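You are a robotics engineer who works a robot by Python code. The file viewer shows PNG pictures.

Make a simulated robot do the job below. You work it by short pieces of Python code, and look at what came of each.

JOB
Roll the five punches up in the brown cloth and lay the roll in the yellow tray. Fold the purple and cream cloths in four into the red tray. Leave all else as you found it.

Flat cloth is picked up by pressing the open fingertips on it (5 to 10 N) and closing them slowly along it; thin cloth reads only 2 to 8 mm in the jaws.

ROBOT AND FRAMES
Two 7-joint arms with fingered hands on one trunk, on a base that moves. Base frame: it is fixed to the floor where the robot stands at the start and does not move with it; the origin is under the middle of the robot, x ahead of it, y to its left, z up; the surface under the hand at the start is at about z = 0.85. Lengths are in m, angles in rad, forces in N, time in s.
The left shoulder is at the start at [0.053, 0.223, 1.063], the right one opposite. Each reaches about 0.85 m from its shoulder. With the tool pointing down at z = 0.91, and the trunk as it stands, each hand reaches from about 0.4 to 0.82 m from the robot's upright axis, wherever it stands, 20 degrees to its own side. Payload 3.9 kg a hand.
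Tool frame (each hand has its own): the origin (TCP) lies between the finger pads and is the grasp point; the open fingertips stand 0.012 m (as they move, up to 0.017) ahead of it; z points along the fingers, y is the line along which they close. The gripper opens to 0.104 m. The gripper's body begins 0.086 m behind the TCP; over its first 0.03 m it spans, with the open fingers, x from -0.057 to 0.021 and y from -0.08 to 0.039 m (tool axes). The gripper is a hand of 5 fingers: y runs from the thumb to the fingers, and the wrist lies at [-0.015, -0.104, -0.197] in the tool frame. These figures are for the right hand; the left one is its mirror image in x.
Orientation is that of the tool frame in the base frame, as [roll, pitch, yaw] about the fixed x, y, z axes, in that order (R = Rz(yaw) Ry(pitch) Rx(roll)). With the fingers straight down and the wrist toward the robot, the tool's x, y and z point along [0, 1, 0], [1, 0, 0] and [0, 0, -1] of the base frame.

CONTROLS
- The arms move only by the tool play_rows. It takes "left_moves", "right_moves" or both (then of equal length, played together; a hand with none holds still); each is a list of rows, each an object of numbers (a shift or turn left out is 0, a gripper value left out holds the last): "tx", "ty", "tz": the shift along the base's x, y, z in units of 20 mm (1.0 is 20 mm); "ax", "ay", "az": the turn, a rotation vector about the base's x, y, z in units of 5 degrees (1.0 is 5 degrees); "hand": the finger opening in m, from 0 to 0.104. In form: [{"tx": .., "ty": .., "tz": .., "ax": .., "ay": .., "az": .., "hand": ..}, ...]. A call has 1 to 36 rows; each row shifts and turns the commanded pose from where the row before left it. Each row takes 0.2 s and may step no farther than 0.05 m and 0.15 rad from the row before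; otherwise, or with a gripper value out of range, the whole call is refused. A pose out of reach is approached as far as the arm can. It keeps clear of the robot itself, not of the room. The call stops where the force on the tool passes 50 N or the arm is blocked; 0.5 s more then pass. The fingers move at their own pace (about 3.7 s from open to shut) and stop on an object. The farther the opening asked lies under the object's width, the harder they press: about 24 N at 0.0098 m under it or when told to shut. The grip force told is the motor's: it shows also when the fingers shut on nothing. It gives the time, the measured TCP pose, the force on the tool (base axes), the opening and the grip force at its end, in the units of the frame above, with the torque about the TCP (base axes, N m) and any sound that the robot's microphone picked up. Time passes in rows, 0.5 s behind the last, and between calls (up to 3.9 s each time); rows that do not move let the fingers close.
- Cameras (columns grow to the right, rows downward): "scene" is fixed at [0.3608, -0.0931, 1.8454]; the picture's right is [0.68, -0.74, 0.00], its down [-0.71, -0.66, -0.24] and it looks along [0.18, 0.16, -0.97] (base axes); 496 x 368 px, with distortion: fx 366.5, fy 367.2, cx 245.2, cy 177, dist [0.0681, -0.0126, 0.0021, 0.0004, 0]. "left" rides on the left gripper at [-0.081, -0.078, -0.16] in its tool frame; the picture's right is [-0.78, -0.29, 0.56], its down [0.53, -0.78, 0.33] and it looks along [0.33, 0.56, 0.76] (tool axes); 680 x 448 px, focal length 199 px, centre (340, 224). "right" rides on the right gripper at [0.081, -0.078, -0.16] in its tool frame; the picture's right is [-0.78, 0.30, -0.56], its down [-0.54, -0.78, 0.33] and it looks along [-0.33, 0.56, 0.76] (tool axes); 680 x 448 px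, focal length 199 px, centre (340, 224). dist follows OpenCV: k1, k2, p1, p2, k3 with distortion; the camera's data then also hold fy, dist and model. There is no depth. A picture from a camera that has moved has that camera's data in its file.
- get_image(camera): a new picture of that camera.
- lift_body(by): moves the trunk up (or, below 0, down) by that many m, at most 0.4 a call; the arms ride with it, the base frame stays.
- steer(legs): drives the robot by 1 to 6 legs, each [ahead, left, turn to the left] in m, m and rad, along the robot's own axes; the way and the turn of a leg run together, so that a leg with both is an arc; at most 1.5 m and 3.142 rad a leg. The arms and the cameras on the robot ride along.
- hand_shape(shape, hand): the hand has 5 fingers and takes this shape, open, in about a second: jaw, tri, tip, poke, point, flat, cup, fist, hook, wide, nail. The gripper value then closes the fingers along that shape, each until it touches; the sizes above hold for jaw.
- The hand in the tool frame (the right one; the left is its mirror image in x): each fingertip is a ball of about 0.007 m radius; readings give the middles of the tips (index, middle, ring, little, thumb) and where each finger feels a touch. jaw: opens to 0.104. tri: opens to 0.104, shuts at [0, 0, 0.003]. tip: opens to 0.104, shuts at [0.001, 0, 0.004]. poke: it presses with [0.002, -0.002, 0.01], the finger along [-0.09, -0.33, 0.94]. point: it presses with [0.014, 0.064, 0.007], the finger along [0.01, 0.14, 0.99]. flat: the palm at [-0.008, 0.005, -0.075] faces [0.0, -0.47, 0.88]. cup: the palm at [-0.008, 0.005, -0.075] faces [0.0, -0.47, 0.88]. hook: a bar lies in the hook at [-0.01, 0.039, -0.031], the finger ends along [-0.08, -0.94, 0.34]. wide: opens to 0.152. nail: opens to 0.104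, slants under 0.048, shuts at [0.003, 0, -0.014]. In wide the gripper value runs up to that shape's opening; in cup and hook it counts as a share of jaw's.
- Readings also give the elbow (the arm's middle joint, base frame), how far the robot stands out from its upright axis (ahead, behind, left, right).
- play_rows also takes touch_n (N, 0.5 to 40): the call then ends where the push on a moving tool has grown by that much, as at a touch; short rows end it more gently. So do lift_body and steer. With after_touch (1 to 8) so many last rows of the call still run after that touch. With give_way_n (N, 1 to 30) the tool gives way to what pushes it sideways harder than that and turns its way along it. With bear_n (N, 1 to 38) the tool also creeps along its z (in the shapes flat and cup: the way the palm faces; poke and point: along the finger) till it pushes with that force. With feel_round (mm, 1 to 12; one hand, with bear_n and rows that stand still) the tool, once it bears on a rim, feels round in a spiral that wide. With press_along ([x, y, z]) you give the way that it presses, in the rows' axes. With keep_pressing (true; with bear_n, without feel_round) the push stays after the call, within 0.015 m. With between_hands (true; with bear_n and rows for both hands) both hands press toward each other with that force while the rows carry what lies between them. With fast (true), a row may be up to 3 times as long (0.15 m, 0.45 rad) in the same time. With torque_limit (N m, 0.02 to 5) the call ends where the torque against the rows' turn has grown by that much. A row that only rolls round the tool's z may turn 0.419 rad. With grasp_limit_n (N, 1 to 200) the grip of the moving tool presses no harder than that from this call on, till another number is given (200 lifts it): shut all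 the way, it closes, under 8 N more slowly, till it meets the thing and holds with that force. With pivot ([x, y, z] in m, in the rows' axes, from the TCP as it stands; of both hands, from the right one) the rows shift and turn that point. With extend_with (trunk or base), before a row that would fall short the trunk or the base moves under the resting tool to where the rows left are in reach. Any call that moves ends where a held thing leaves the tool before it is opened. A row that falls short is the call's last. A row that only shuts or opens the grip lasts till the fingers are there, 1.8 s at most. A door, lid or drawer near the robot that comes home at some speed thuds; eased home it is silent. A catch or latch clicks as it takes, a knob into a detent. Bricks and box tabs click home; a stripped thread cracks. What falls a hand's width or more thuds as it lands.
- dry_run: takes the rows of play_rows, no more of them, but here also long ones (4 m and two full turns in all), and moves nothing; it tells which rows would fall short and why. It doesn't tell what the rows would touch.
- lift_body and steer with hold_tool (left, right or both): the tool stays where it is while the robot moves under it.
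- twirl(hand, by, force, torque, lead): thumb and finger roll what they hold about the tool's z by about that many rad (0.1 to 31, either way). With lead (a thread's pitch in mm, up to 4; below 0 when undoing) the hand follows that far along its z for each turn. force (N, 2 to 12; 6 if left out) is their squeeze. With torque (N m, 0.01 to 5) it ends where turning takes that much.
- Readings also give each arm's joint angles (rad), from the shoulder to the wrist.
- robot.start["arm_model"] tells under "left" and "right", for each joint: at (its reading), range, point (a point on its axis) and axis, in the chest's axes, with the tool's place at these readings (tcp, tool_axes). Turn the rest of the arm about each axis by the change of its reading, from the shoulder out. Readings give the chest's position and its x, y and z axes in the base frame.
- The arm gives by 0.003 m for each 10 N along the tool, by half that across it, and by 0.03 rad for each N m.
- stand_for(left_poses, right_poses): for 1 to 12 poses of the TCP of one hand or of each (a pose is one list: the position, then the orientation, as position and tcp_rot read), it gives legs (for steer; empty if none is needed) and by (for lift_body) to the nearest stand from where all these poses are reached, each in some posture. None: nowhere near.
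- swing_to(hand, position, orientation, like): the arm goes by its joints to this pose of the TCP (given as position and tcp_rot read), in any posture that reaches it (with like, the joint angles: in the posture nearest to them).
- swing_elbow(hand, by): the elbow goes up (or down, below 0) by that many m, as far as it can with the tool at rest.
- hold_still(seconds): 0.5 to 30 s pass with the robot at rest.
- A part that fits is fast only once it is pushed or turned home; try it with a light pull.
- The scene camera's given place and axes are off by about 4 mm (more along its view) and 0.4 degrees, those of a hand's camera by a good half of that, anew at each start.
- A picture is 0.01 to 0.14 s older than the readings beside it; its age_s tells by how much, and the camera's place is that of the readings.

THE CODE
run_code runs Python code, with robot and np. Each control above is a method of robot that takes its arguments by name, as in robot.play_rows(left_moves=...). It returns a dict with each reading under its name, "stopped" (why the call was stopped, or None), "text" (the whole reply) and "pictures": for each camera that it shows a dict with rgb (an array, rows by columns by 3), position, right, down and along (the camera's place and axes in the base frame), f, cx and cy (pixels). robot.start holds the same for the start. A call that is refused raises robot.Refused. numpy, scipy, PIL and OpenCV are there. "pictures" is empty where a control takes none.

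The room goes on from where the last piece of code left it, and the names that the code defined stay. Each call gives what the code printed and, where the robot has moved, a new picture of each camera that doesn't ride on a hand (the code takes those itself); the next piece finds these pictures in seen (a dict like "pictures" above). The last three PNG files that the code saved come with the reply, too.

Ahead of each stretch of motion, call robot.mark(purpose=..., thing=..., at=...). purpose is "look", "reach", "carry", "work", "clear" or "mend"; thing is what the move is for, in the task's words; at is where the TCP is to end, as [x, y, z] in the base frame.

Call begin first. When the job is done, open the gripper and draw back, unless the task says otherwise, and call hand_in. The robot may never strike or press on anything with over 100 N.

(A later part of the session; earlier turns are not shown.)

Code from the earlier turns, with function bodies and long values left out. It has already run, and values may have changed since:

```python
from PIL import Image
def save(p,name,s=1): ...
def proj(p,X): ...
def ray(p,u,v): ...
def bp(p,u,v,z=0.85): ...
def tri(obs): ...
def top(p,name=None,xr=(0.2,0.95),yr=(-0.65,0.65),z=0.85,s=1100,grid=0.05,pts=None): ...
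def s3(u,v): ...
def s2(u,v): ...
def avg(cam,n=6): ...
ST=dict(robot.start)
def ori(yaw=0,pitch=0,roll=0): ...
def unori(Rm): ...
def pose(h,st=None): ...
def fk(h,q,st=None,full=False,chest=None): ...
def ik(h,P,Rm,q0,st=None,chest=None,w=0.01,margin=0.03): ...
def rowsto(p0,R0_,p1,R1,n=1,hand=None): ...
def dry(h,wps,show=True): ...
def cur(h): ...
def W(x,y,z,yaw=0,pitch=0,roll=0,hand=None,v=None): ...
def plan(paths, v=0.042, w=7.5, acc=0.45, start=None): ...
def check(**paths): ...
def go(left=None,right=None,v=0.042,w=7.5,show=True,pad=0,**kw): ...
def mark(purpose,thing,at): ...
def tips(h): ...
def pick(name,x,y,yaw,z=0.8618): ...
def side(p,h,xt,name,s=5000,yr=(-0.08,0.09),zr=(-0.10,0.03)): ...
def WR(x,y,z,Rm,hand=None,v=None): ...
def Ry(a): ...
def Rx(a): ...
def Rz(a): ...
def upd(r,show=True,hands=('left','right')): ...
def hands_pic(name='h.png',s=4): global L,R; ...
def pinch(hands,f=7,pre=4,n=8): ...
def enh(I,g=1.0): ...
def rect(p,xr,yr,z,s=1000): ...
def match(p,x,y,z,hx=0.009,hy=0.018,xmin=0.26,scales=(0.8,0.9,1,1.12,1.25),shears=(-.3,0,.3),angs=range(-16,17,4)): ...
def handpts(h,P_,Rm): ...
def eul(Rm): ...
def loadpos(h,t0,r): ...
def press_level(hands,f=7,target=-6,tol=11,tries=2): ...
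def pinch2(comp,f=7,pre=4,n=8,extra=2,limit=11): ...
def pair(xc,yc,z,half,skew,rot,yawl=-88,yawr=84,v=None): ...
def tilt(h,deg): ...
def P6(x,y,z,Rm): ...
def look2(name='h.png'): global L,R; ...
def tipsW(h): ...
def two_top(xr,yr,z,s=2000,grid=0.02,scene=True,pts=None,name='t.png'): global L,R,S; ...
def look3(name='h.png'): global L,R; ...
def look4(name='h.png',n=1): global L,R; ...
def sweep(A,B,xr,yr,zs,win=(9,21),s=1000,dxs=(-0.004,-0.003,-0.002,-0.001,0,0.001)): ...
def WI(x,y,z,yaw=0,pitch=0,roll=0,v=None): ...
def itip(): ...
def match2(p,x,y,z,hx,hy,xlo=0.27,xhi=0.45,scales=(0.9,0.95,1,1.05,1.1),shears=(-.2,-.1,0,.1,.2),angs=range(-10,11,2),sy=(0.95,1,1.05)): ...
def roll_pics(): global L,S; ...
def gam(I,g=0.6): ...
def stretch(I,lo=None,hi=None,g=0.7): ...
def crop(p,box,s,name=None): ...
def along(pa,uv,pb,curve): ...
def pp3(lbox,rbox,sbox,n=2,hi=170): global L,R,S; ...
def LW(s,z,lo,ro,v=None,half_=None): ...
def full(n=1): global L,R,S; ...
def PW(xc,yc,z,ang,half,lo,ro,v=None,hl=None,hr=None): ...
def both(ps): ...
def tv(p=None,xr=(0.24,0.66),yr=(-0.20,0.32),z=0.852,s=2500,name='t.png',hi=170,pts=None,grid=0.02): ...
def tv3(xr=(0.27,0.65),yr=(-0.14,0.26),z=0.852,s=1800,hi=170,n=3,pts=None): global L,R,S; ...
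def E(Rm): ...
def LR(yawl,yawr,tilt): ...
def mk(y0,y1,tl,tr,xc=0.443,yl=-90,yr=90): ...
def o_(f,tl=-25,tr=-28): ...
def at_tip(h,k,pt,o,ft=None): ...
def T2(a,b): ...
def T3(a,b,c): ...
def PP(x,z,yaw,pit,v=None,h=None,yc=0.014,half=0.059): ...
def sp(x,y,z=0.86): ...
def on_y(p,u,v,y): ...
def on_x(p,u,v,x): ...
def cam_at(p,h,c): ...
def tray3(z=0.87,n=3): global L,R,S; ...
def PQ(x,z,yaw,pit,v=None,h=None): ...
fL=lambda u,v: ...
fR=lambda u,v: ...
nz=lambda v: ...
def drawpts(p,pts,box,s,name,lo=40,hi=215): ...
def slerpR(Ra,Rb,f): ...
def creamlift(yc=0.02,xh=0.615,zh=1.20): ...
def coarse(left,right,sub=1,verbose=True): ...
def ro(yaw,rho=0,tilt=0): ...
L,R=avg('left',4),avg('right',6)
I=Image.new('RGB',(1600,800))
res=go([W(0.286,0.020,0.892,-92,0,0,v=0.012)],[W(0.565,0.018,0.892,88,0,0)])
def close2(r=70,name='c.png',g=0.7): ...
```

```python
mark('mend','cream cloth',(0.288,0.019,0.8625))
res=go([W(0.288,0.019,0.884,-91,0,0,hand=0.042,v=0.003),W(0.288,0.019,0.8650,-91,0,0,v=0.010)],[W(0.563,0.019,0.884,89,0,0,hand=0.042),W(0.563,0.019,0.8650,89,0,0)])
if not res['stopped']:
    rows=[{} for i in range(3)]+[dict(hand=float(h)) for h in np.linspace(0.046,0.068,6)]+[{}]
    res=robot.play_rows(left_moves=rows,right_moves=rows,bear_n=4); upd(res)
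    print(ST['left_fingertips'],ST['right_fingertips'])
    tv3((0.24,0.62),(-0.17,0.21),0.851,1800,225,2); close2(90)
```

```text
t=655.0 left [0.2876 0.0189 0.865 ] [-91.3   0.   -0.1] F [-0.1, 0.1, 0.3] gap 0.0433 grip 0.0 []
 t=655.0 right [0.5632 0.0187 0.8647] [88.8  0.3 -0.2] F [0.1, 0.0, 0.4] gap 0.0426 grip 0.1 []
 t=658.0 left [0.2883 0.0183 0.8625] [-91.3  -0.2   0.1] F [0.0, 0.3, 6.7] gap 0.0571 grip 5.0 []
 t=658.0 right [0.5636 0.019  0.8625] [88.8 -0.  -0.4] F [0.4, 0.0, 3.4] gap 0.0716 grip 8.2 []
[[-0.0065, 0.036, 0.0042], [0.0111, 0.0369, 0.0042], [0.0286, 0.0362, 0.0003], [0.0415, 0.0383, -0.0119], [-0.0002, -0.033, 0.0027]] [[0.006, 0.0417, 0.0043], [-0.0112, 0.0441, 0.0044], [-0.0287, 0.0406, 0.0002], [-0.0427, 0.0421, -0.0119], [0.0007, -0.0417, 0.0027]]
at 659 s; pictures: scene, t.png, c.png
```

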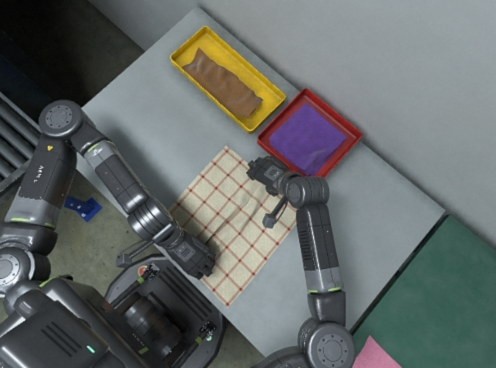

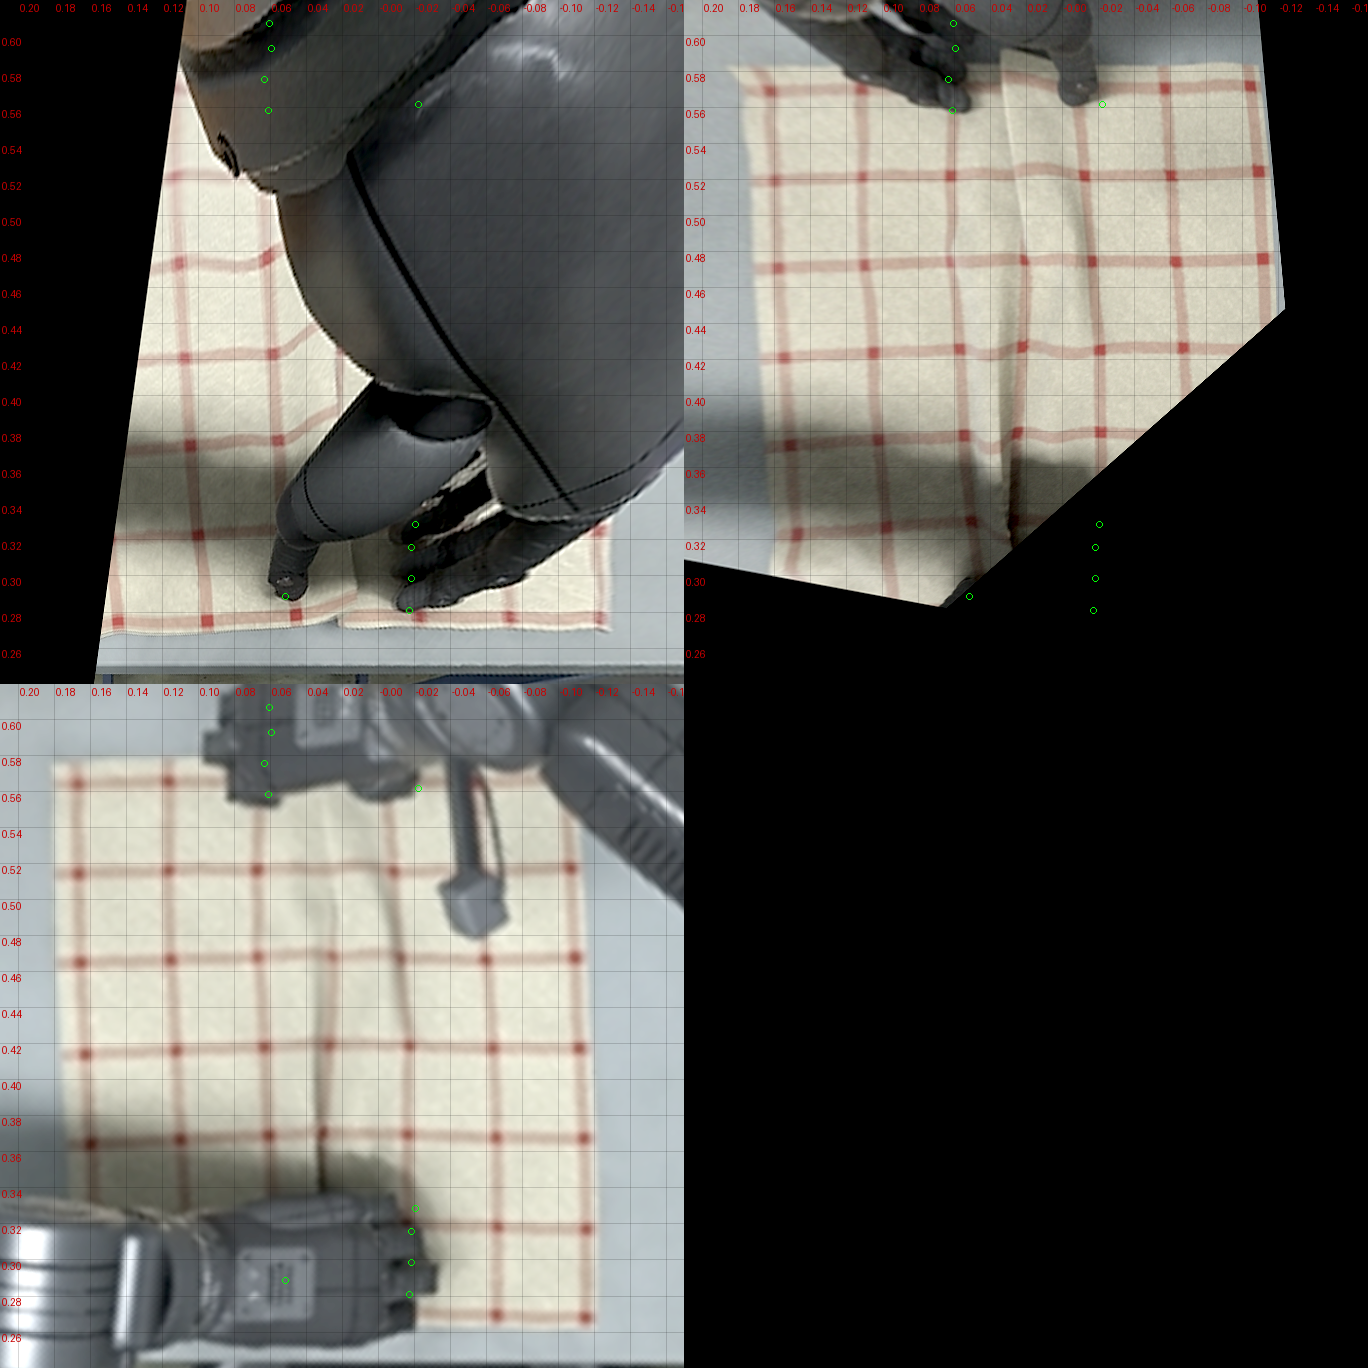

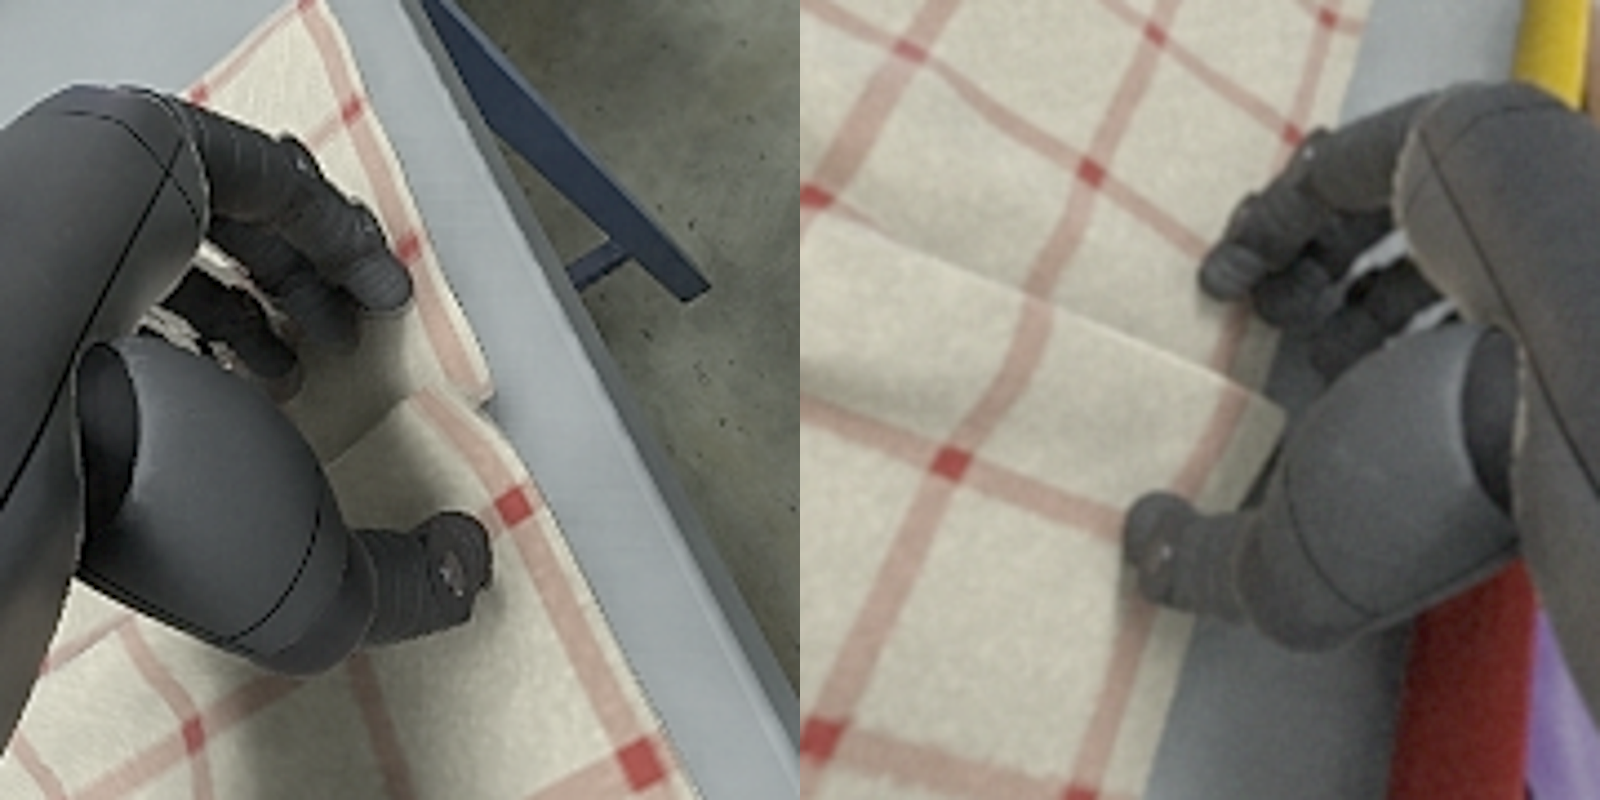

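```python
print(res['text'])
r_=robot.get_image(camera='right'); print(r_['text'])
```

```text
clock: 658.0
left_position: [0.2883, 0.0183, 0.8625]
left_tcp_rot: [3.138, -0.002, -0.023]
left_wrist_force: [0.0, 0.3, 6.7]
left_mean force: [-0.16, 0.31, 3.31]
left_torque: [-0.01, 0.03, -0.01]
left_finger_gap: 0.0571
left_gripper_force: 5.0
left_shape: jaw
left_fingertips: [[-0.0065, 0.036, 0.0042], [0.0111, 0.0369, 0.0042], [0.0286, 0.0362, 0.0003], [0.0415, 0.0383, -0.0119], [-0.0002, -0.033, 0.0027]]
left_joint angles: [1.588, 0.651, -1.438, 2.365, 1.452, -1.038, 0.126]
left_elbow: [0.323, 0.423, 1.027]
right_position: [0.5636, 0.019, 0.8625]
right_tcp_rot: [-3.142, 0.007, 3.121]
right_wrist_force: [0.4, 0.0, 3.4]
right_mean force: [0.34, -0.08, 3.15]
right_torque: [0.02, -0.01, 0.02]
right_finger_gap: 0.0716
right_gripper_force: 8.2
right_shape: jaw
right_fingertips: [[0.006, 0.0417, 0.0043], [-0.0112, 0.0441, 0.0044], [-0.0287, 0.0406, 0.0002], [-0.0427, 0.0421, -0.0119], [0.0007, -0.0417, 0.0027]]
right_joint angles: [1.676, 0.379, -1.489, 1.265, 1.927, -1.115, -0.754]
right_elbow: [0.367, -0.308, 1.048]
left joints allow a turn about the tool's z of: [3.491, -0.349]
right joints allow a turn about the tool's z of: [3.491, -1.047]
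trunk travel left (down, up): [-0.184, 0.207]
robot x, y, heading: [0.0001, 0.02, 0.003]
stands out: [0.63, 0.42, 0.47, 0.4]
chest position: [0.0164, 0.0166, 1.0672]
chest axes: [[0.9881, 0.0042, -0.1538], [-0.0042, 1.0, -0.0001], [0.1538, 0.0008, 0.9881]]
taken
at 659 s; pictures: none, as the robot has not moved
```

```python
res=robot.hold_still(seconds=0.5); upd(res); print(ST['left_fingertips'],ST['right_fingertips'])
full(3)
```

```text
t=659.3 left [0.2879 0.0185 0.8624] [-91.3  -0.1   0. ] F [0.2, 0.2, 5.8] gap 0.043 grip 0.8 []
 t=659.3 right [0.5635 0.0196 0.8626] [88.8 -0.  -0.3] F [0.7, 1.1, 3.6] gap 0.0491 grip 1.0 []
[[-0.0058, 0.0287, 0.0043], [0.0111, 0.0278, 0.004], [0.0281, 0.0226, -0.0001], [0.0428, 0.0254, -0.0113], [0.0005, -0.03, 0.0028]] [[0.0059, 0.0319, 0.0035], [-0.0106, 0.0343, 0.004], [-0.0279, 0.028, -0.0003], [-0.0428, 0.0299, -0.012], [0.0003, -0.0284, 0.0029]]
at 659 s; pictures: scene, r.png, l.png, s.png
```

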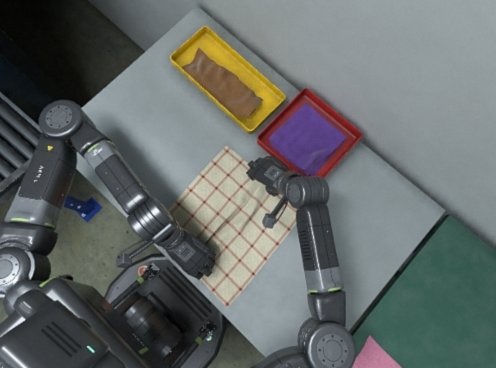

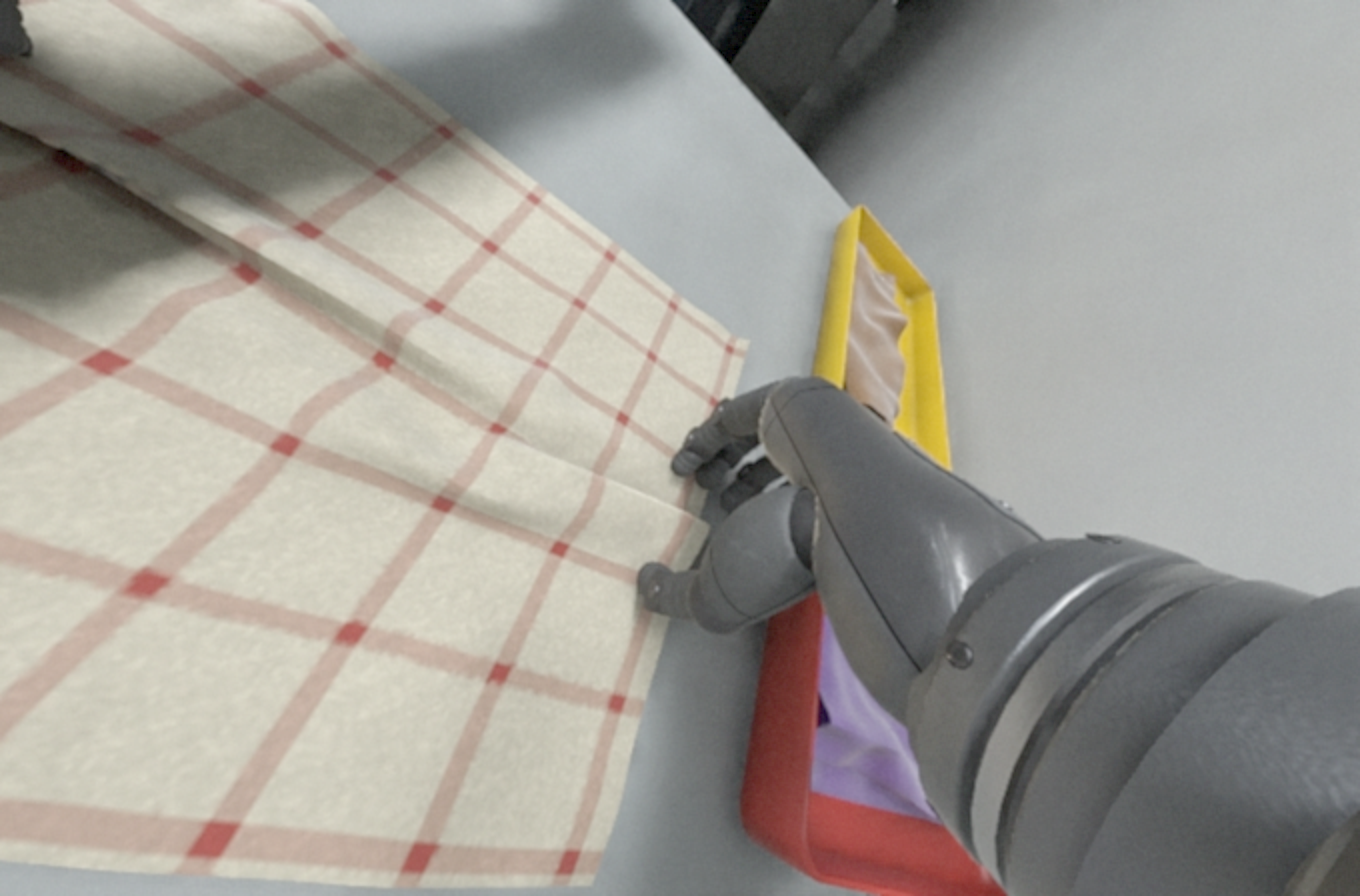

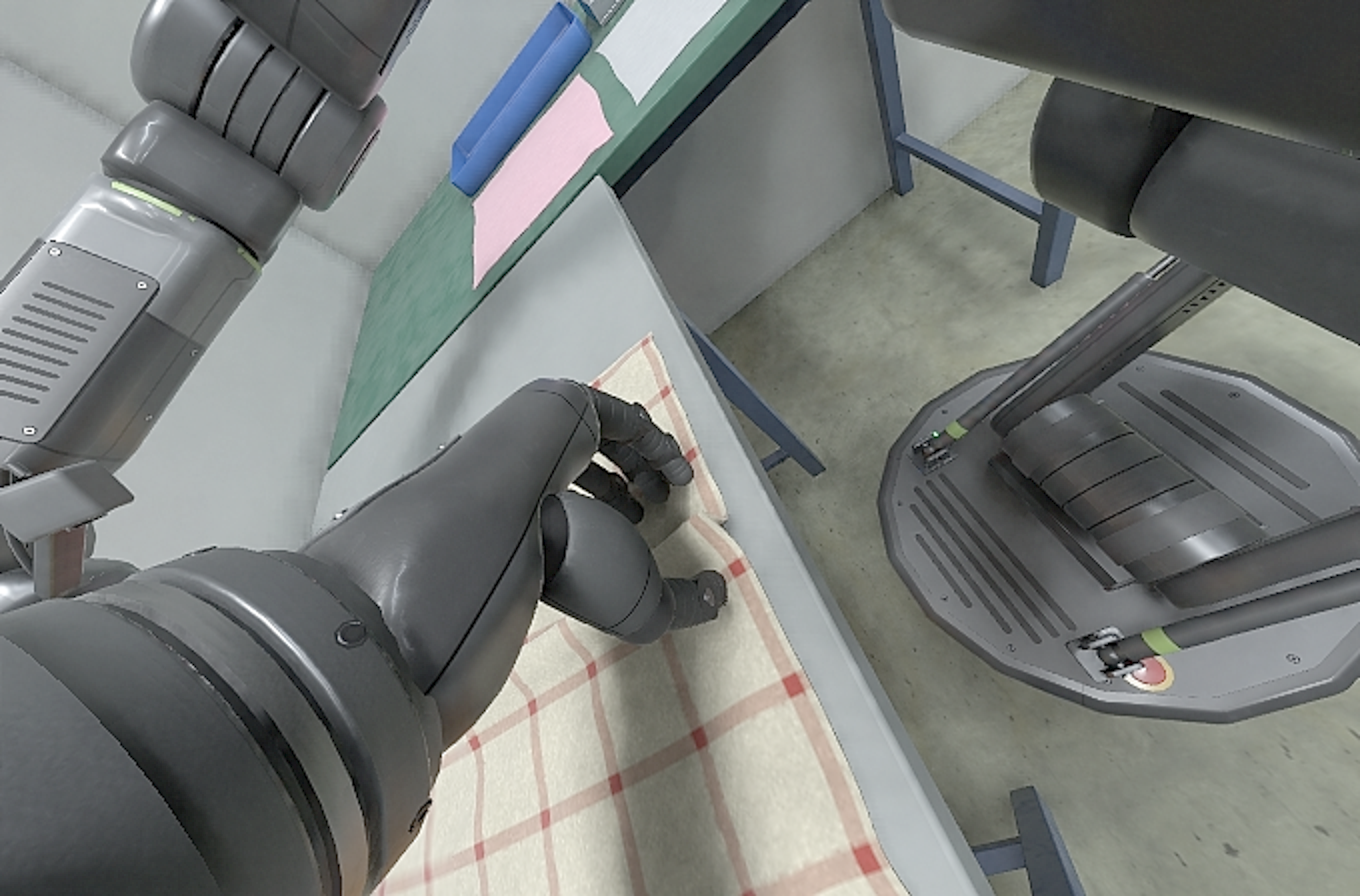

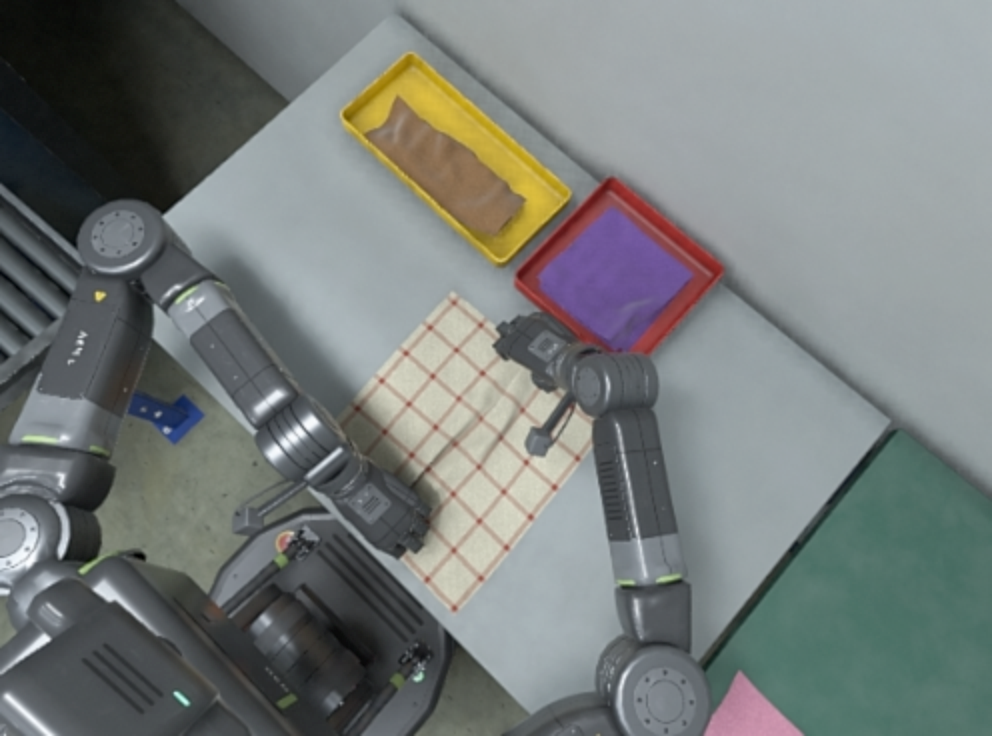

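```python
mark('mend','cream cloth',(0.288,0.013,0.8625))
res=go([W(0.288,0.017,0.875,-90,0,0,hand=0.05,v=0.008),W(0.288,0.013,0.875,-89,0,0,v=0.008),W(0.288,0.013,0.867,-89,0,0,v=0.006)],
       [W(0.564,0.022,0.875,90,0,0,hand=0.05),W(0.564,0.033,0.875,91,0,0),W(0.564,0.034,0.867,91,0,0)])
print(ST['left_fingertips'],ST['right_fingertips'])
tv3((0.24,0.62),(-0.17,0.21),0.851,1800,225,2)
```

```text
t=660.7 left [0.2872 0.0132 0.8652] [-89.1  -0.1  -0.2] F [0.0, -0.1, 0.1] gap 0.0493 grip 0.2 []
 t=660.7 right [0.5641 0.0332 0.8647] [90.9  0.3  0.3] F [0.3, 0.0, 0.2] gap 0.0498 grip 0.1 []
[[-0.006, 0.0328, 0.0036], [0.0109, 0.0317, 0.0042], [0.0283, 0.0329, 0.0], [0.0428, 0.0331, -0.0117], [-0.0002, -0.0329, 0.0029]] [[0.0059, 0.0319, 0.0035], [-0.0114, 0.0329, 0.0047], [-0.0271, 0.033, 0.0003], [-0.0428, 0.0341, -0.0121], [-0.0004, -0.0325, 0.0029]]
at 661 s; pictures: scene, t.png
```

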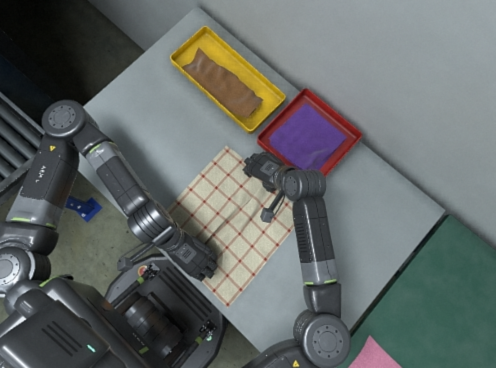

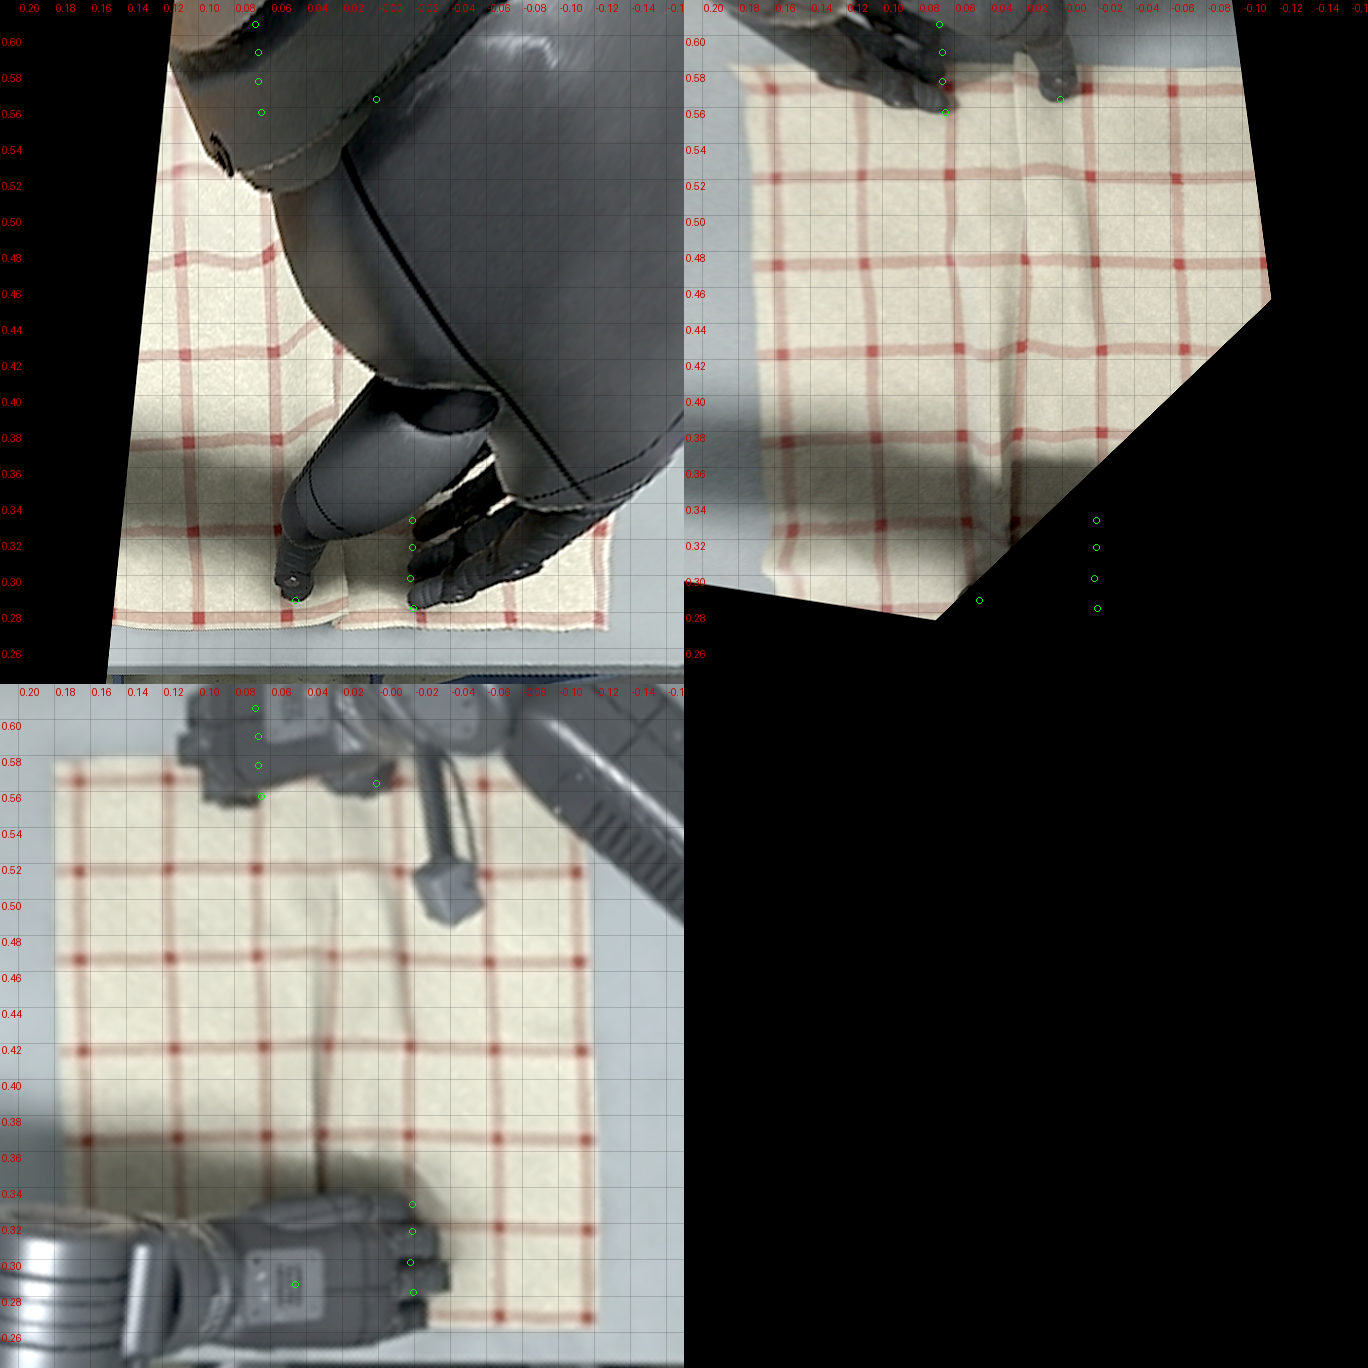

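```python
res=pinch2({'left':(0,0),'right':(0,0)},f=7,pre=4,n=10,extra=2)
tv3((0.24,0.62),(-0.17,0.21),0.851,1800,225,2); close2(90)
```

```text
t=666.6 left [0.288  0.0133 0.8633] [-89.1  -0.2  -0.1] F [0.1, 0.9, 6.3] gap 0.0 grip 11.1 []
 t=666.6 right [0.5637 0.0337 0.8625] [90.9  0.3  0.2] F [-1.0, -0.7, 7.5] gap 0.0 grip 10.5 []
left [[-0.0066, 0.0075, 0.005], [0.0119, 0.0039, 0.0055], [0.029, 0.0005, 0.0012], [0.0426, 0.002, -0.0112], [0.0006, -0.0094, 0.0039]]
right [[0.0064, 0.0022, 0.004], [-0.0119, 0.0015, 0.004], [-0.0276, -0.0004, 0.0006], [-0.0434, 0.0004, -0.0124], [-0.0002, -0.0121, 0.0032]]
at 667 s; pictures: scene, t.png, c.png
```

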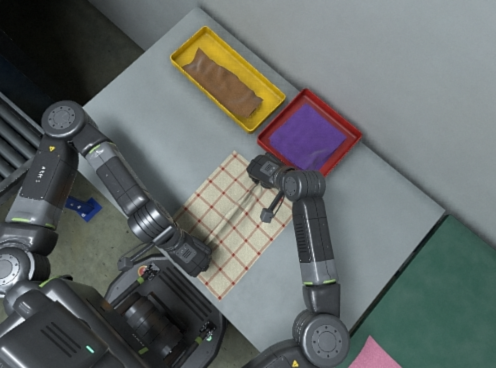

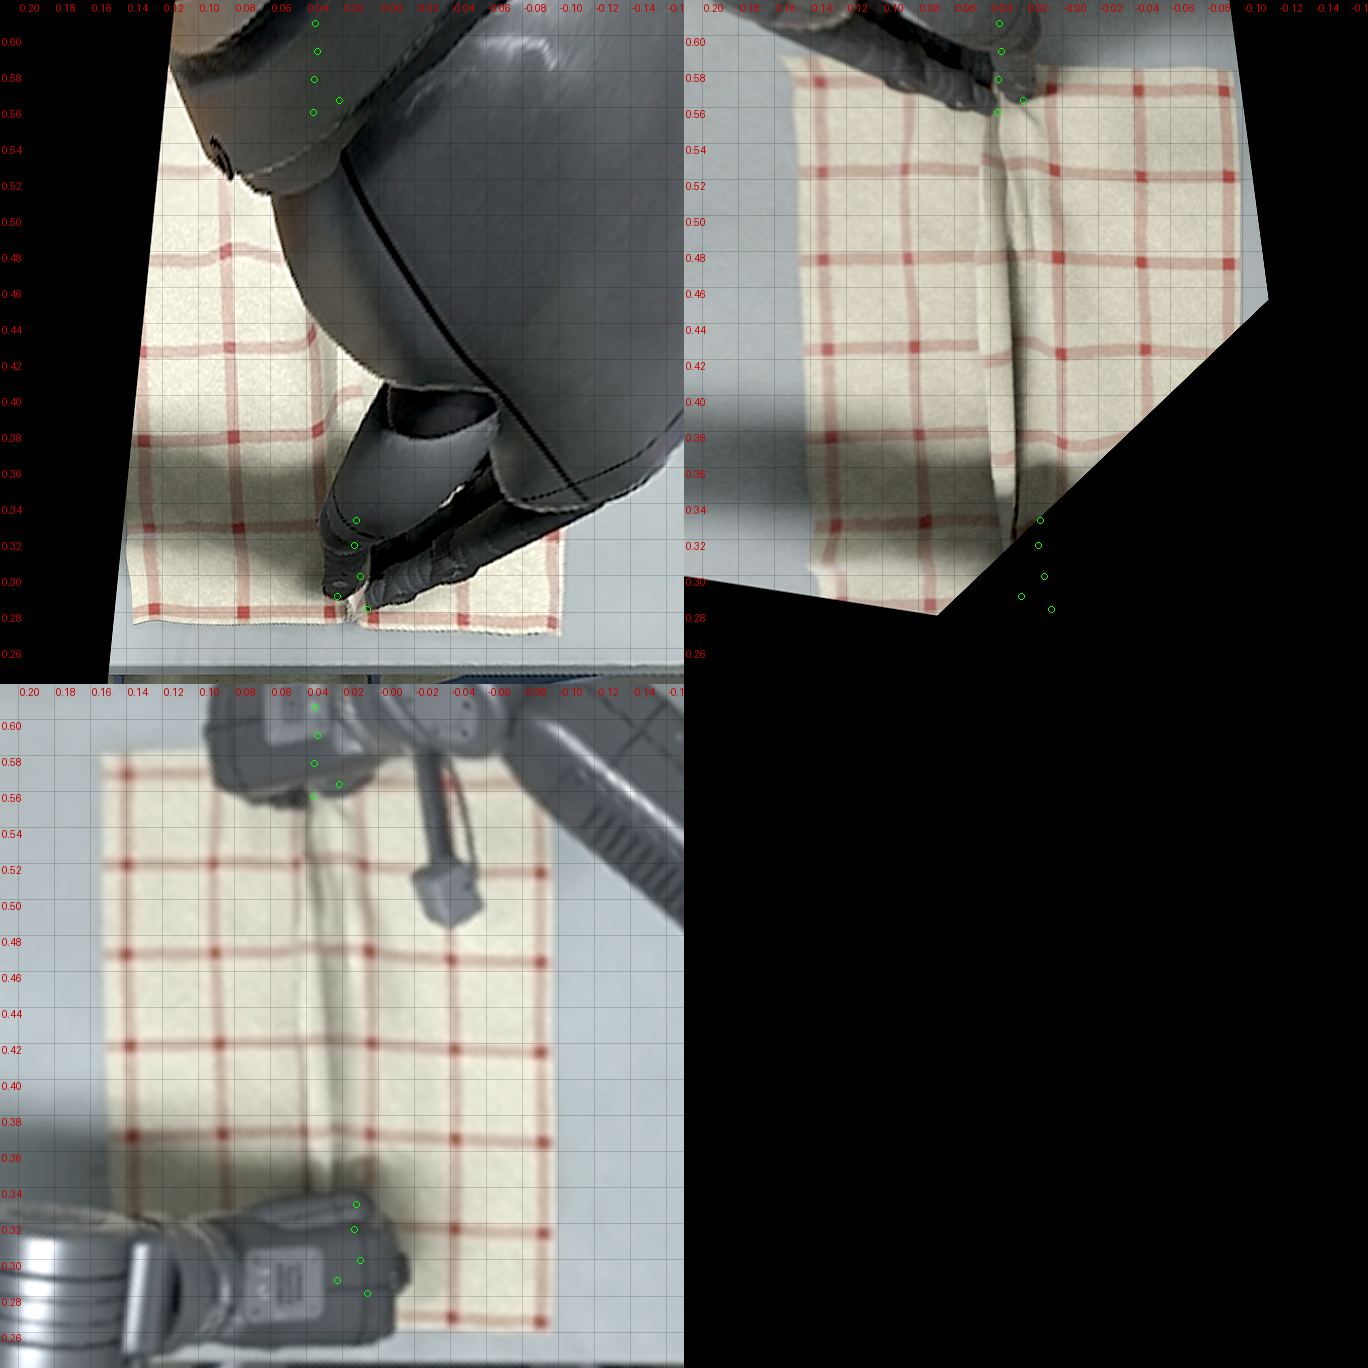

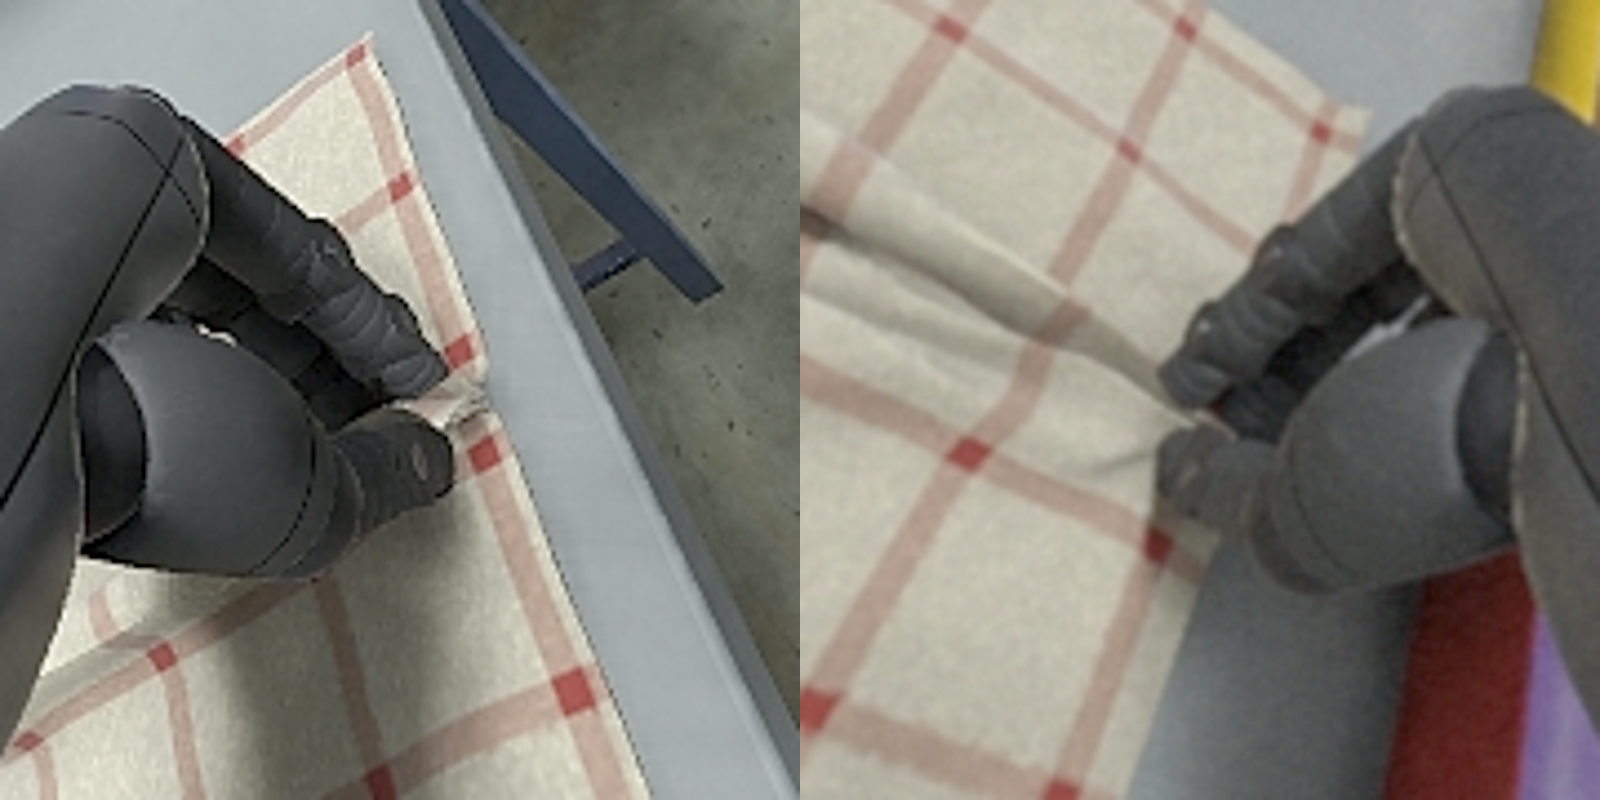

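```python
lift=[PW(0.4265,0.025,0.888,184,0.138,(-89,0,0),(91,0,0),v=0.012),
      PW(0.433,0.05,0.96,183,0.138,(-90,0,0),(90,0,0),v=0.025),
      PW(0.443,0.12,1.02,180,0.138,(-91,0,0),(89,0,0),v=0.025)]
def o_(f,tl=-25,tr=-28): return E(Rx(-tl*f)@ori(-91)),E(Rx(-tr*f)@ori(89))
lay=[PW(0.443,0.09,0.975,180,0.138,*o_(0.15),v=0.02),PW(0.443,0.02,0.91,180,0.138,*o_(0.6),v=0.022),PW(0.443,-0.025,0.882,180,0.138,*o_(0.9),v=0.018),PW(0.443,-0.045,0.874,180,0.138,*o_(1),v=0.012)]
l,r=both(lift+lay)
if check(left=l,right=r):
    mark('work','cream cloth',(0.305,0.12,1.02))
    res=go(*both(lift)); print(ST['left_fingertips'],ST['right_fingertips']); full(2)
```

```text
22 rows: every row is in reach
 t=670.0 left [0.305  0.1196 1.0158] [-90.6   0.2  -0.2] F [0.5, -0.1, -0.1] gap 0.0 grip 10.8 []
 t=670.0 right [0.5808 0.1192 1.016 ] [89.5 -0.1 -0. ] F [-0.3, 0.7, -0.1] gap 0.0 grip 10.9 []
[[-0.0052, 0.0061, 0.005], [0.0119, 0.0039, 0.0055], [0.029, 0.0005, 0.0012], [0.0426, 0.002, -0.0112], [0.0006, -0.0094, 0.0039]] [[0.0064, 0.0022, 0.004], [-0.0115, 0.0029, 0.0036], [-0.0276, -0.0004, 0.0006], [-0.0434, 0.0004, -0.0124], [-0.0002, -0.0121, 0.0032]]
at 671 s; pictures: scene, r.png, l.png, s.png
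```

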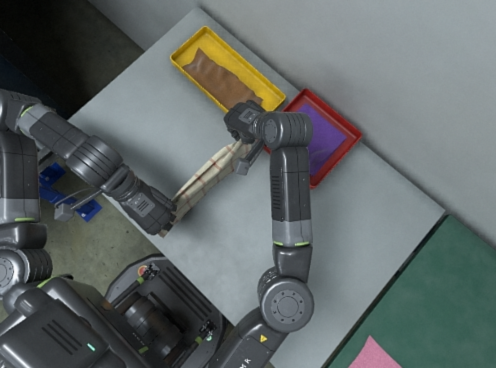

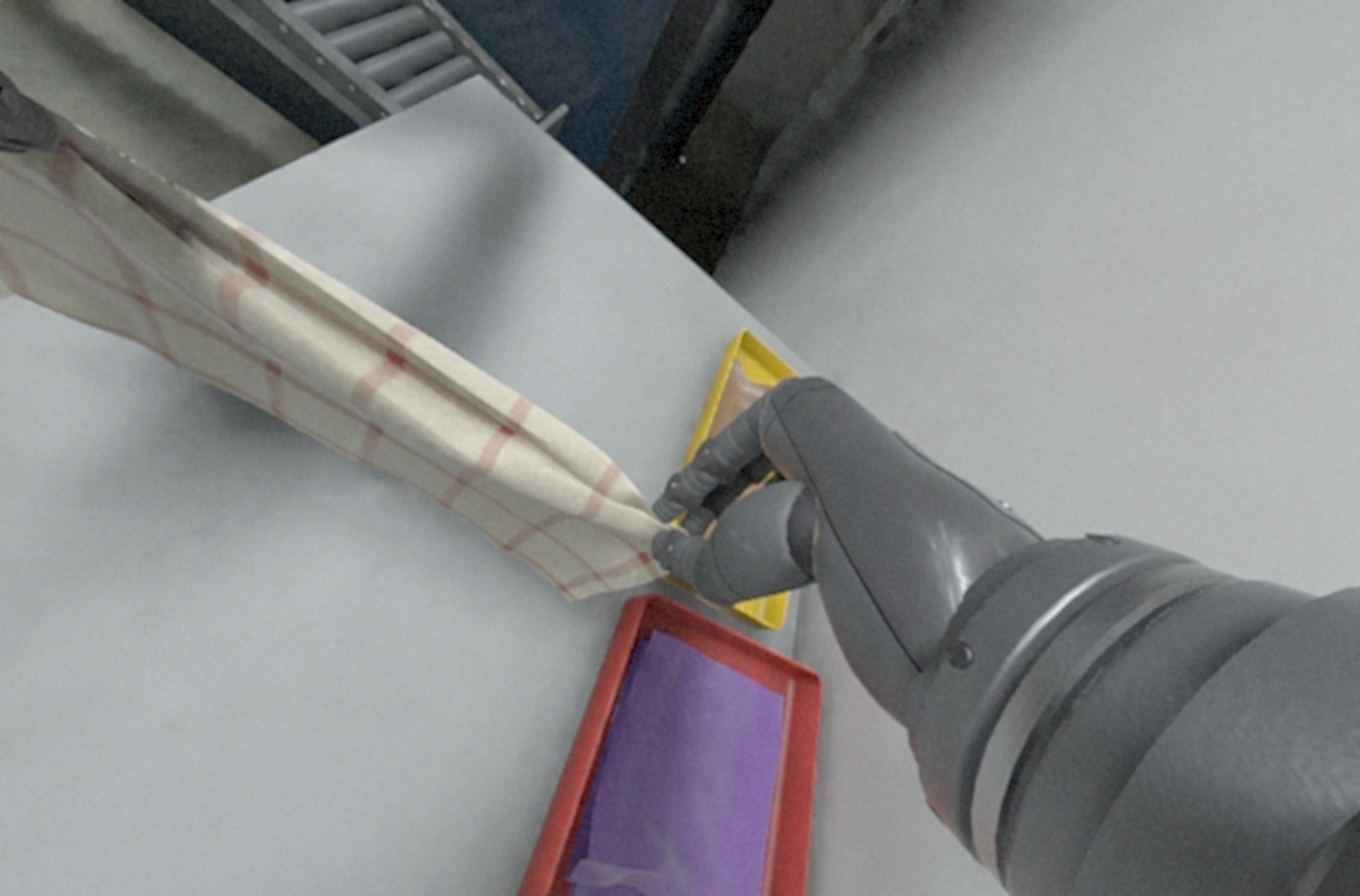

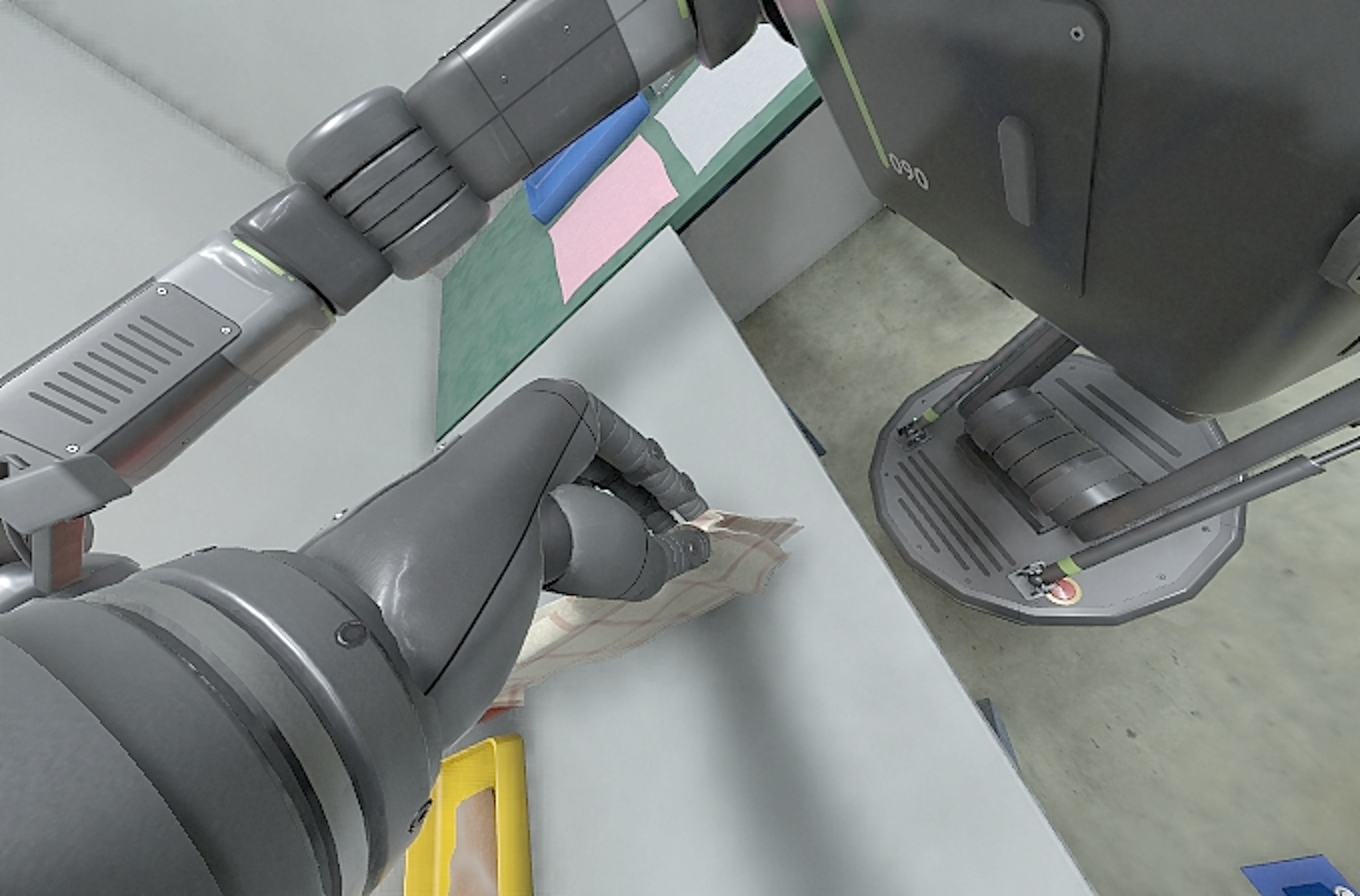

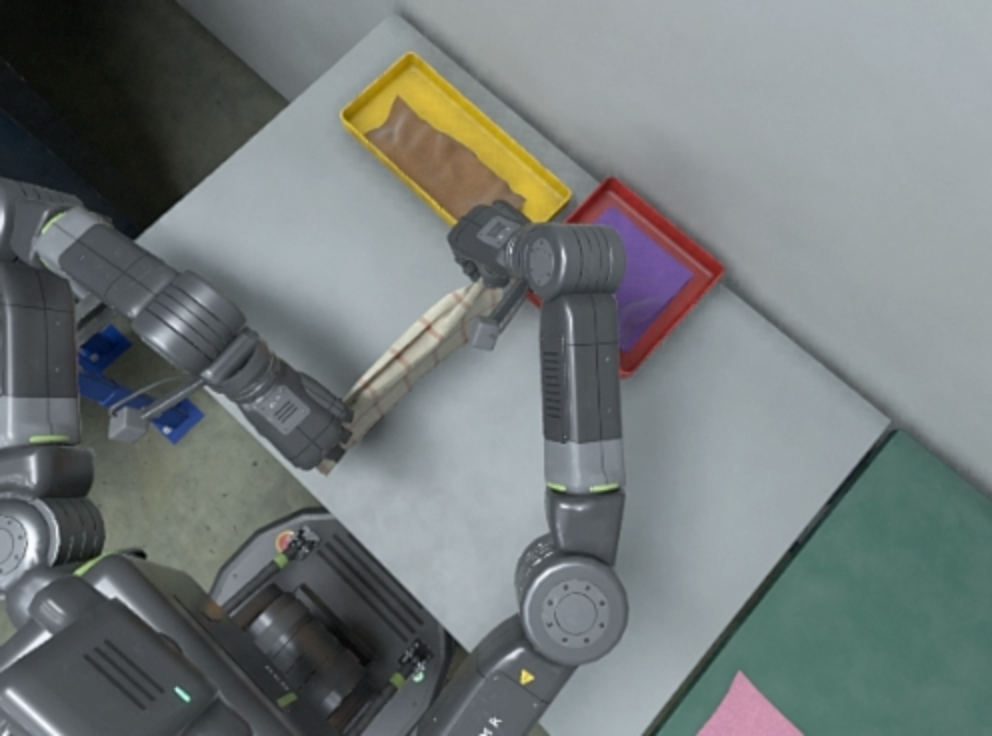

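```python
mark('work','cream cloth',(0.305,-0.045,0.874))
res=go(*both(lay)); full(2); tv3((0.26,0.64),(-0.12,0.16),0.852,2000,225,2)
```

```text
t=674.8 left [ 0.3051 -0.0453  0.874 ] [-91.3  25.1  -0.4] F [0.0, 0.1, 0.3] gap 0.0 grip 11.1 []
 t=674.8 right [ 0.5809 -0.0447  0.8746] [ 88.3 -27.9   0.8] F [0.3, 0.3, 0.0] gap 0.0 grip 10.8 []
at 675 s; pictures: scene, l.png, s.png, t.png
```

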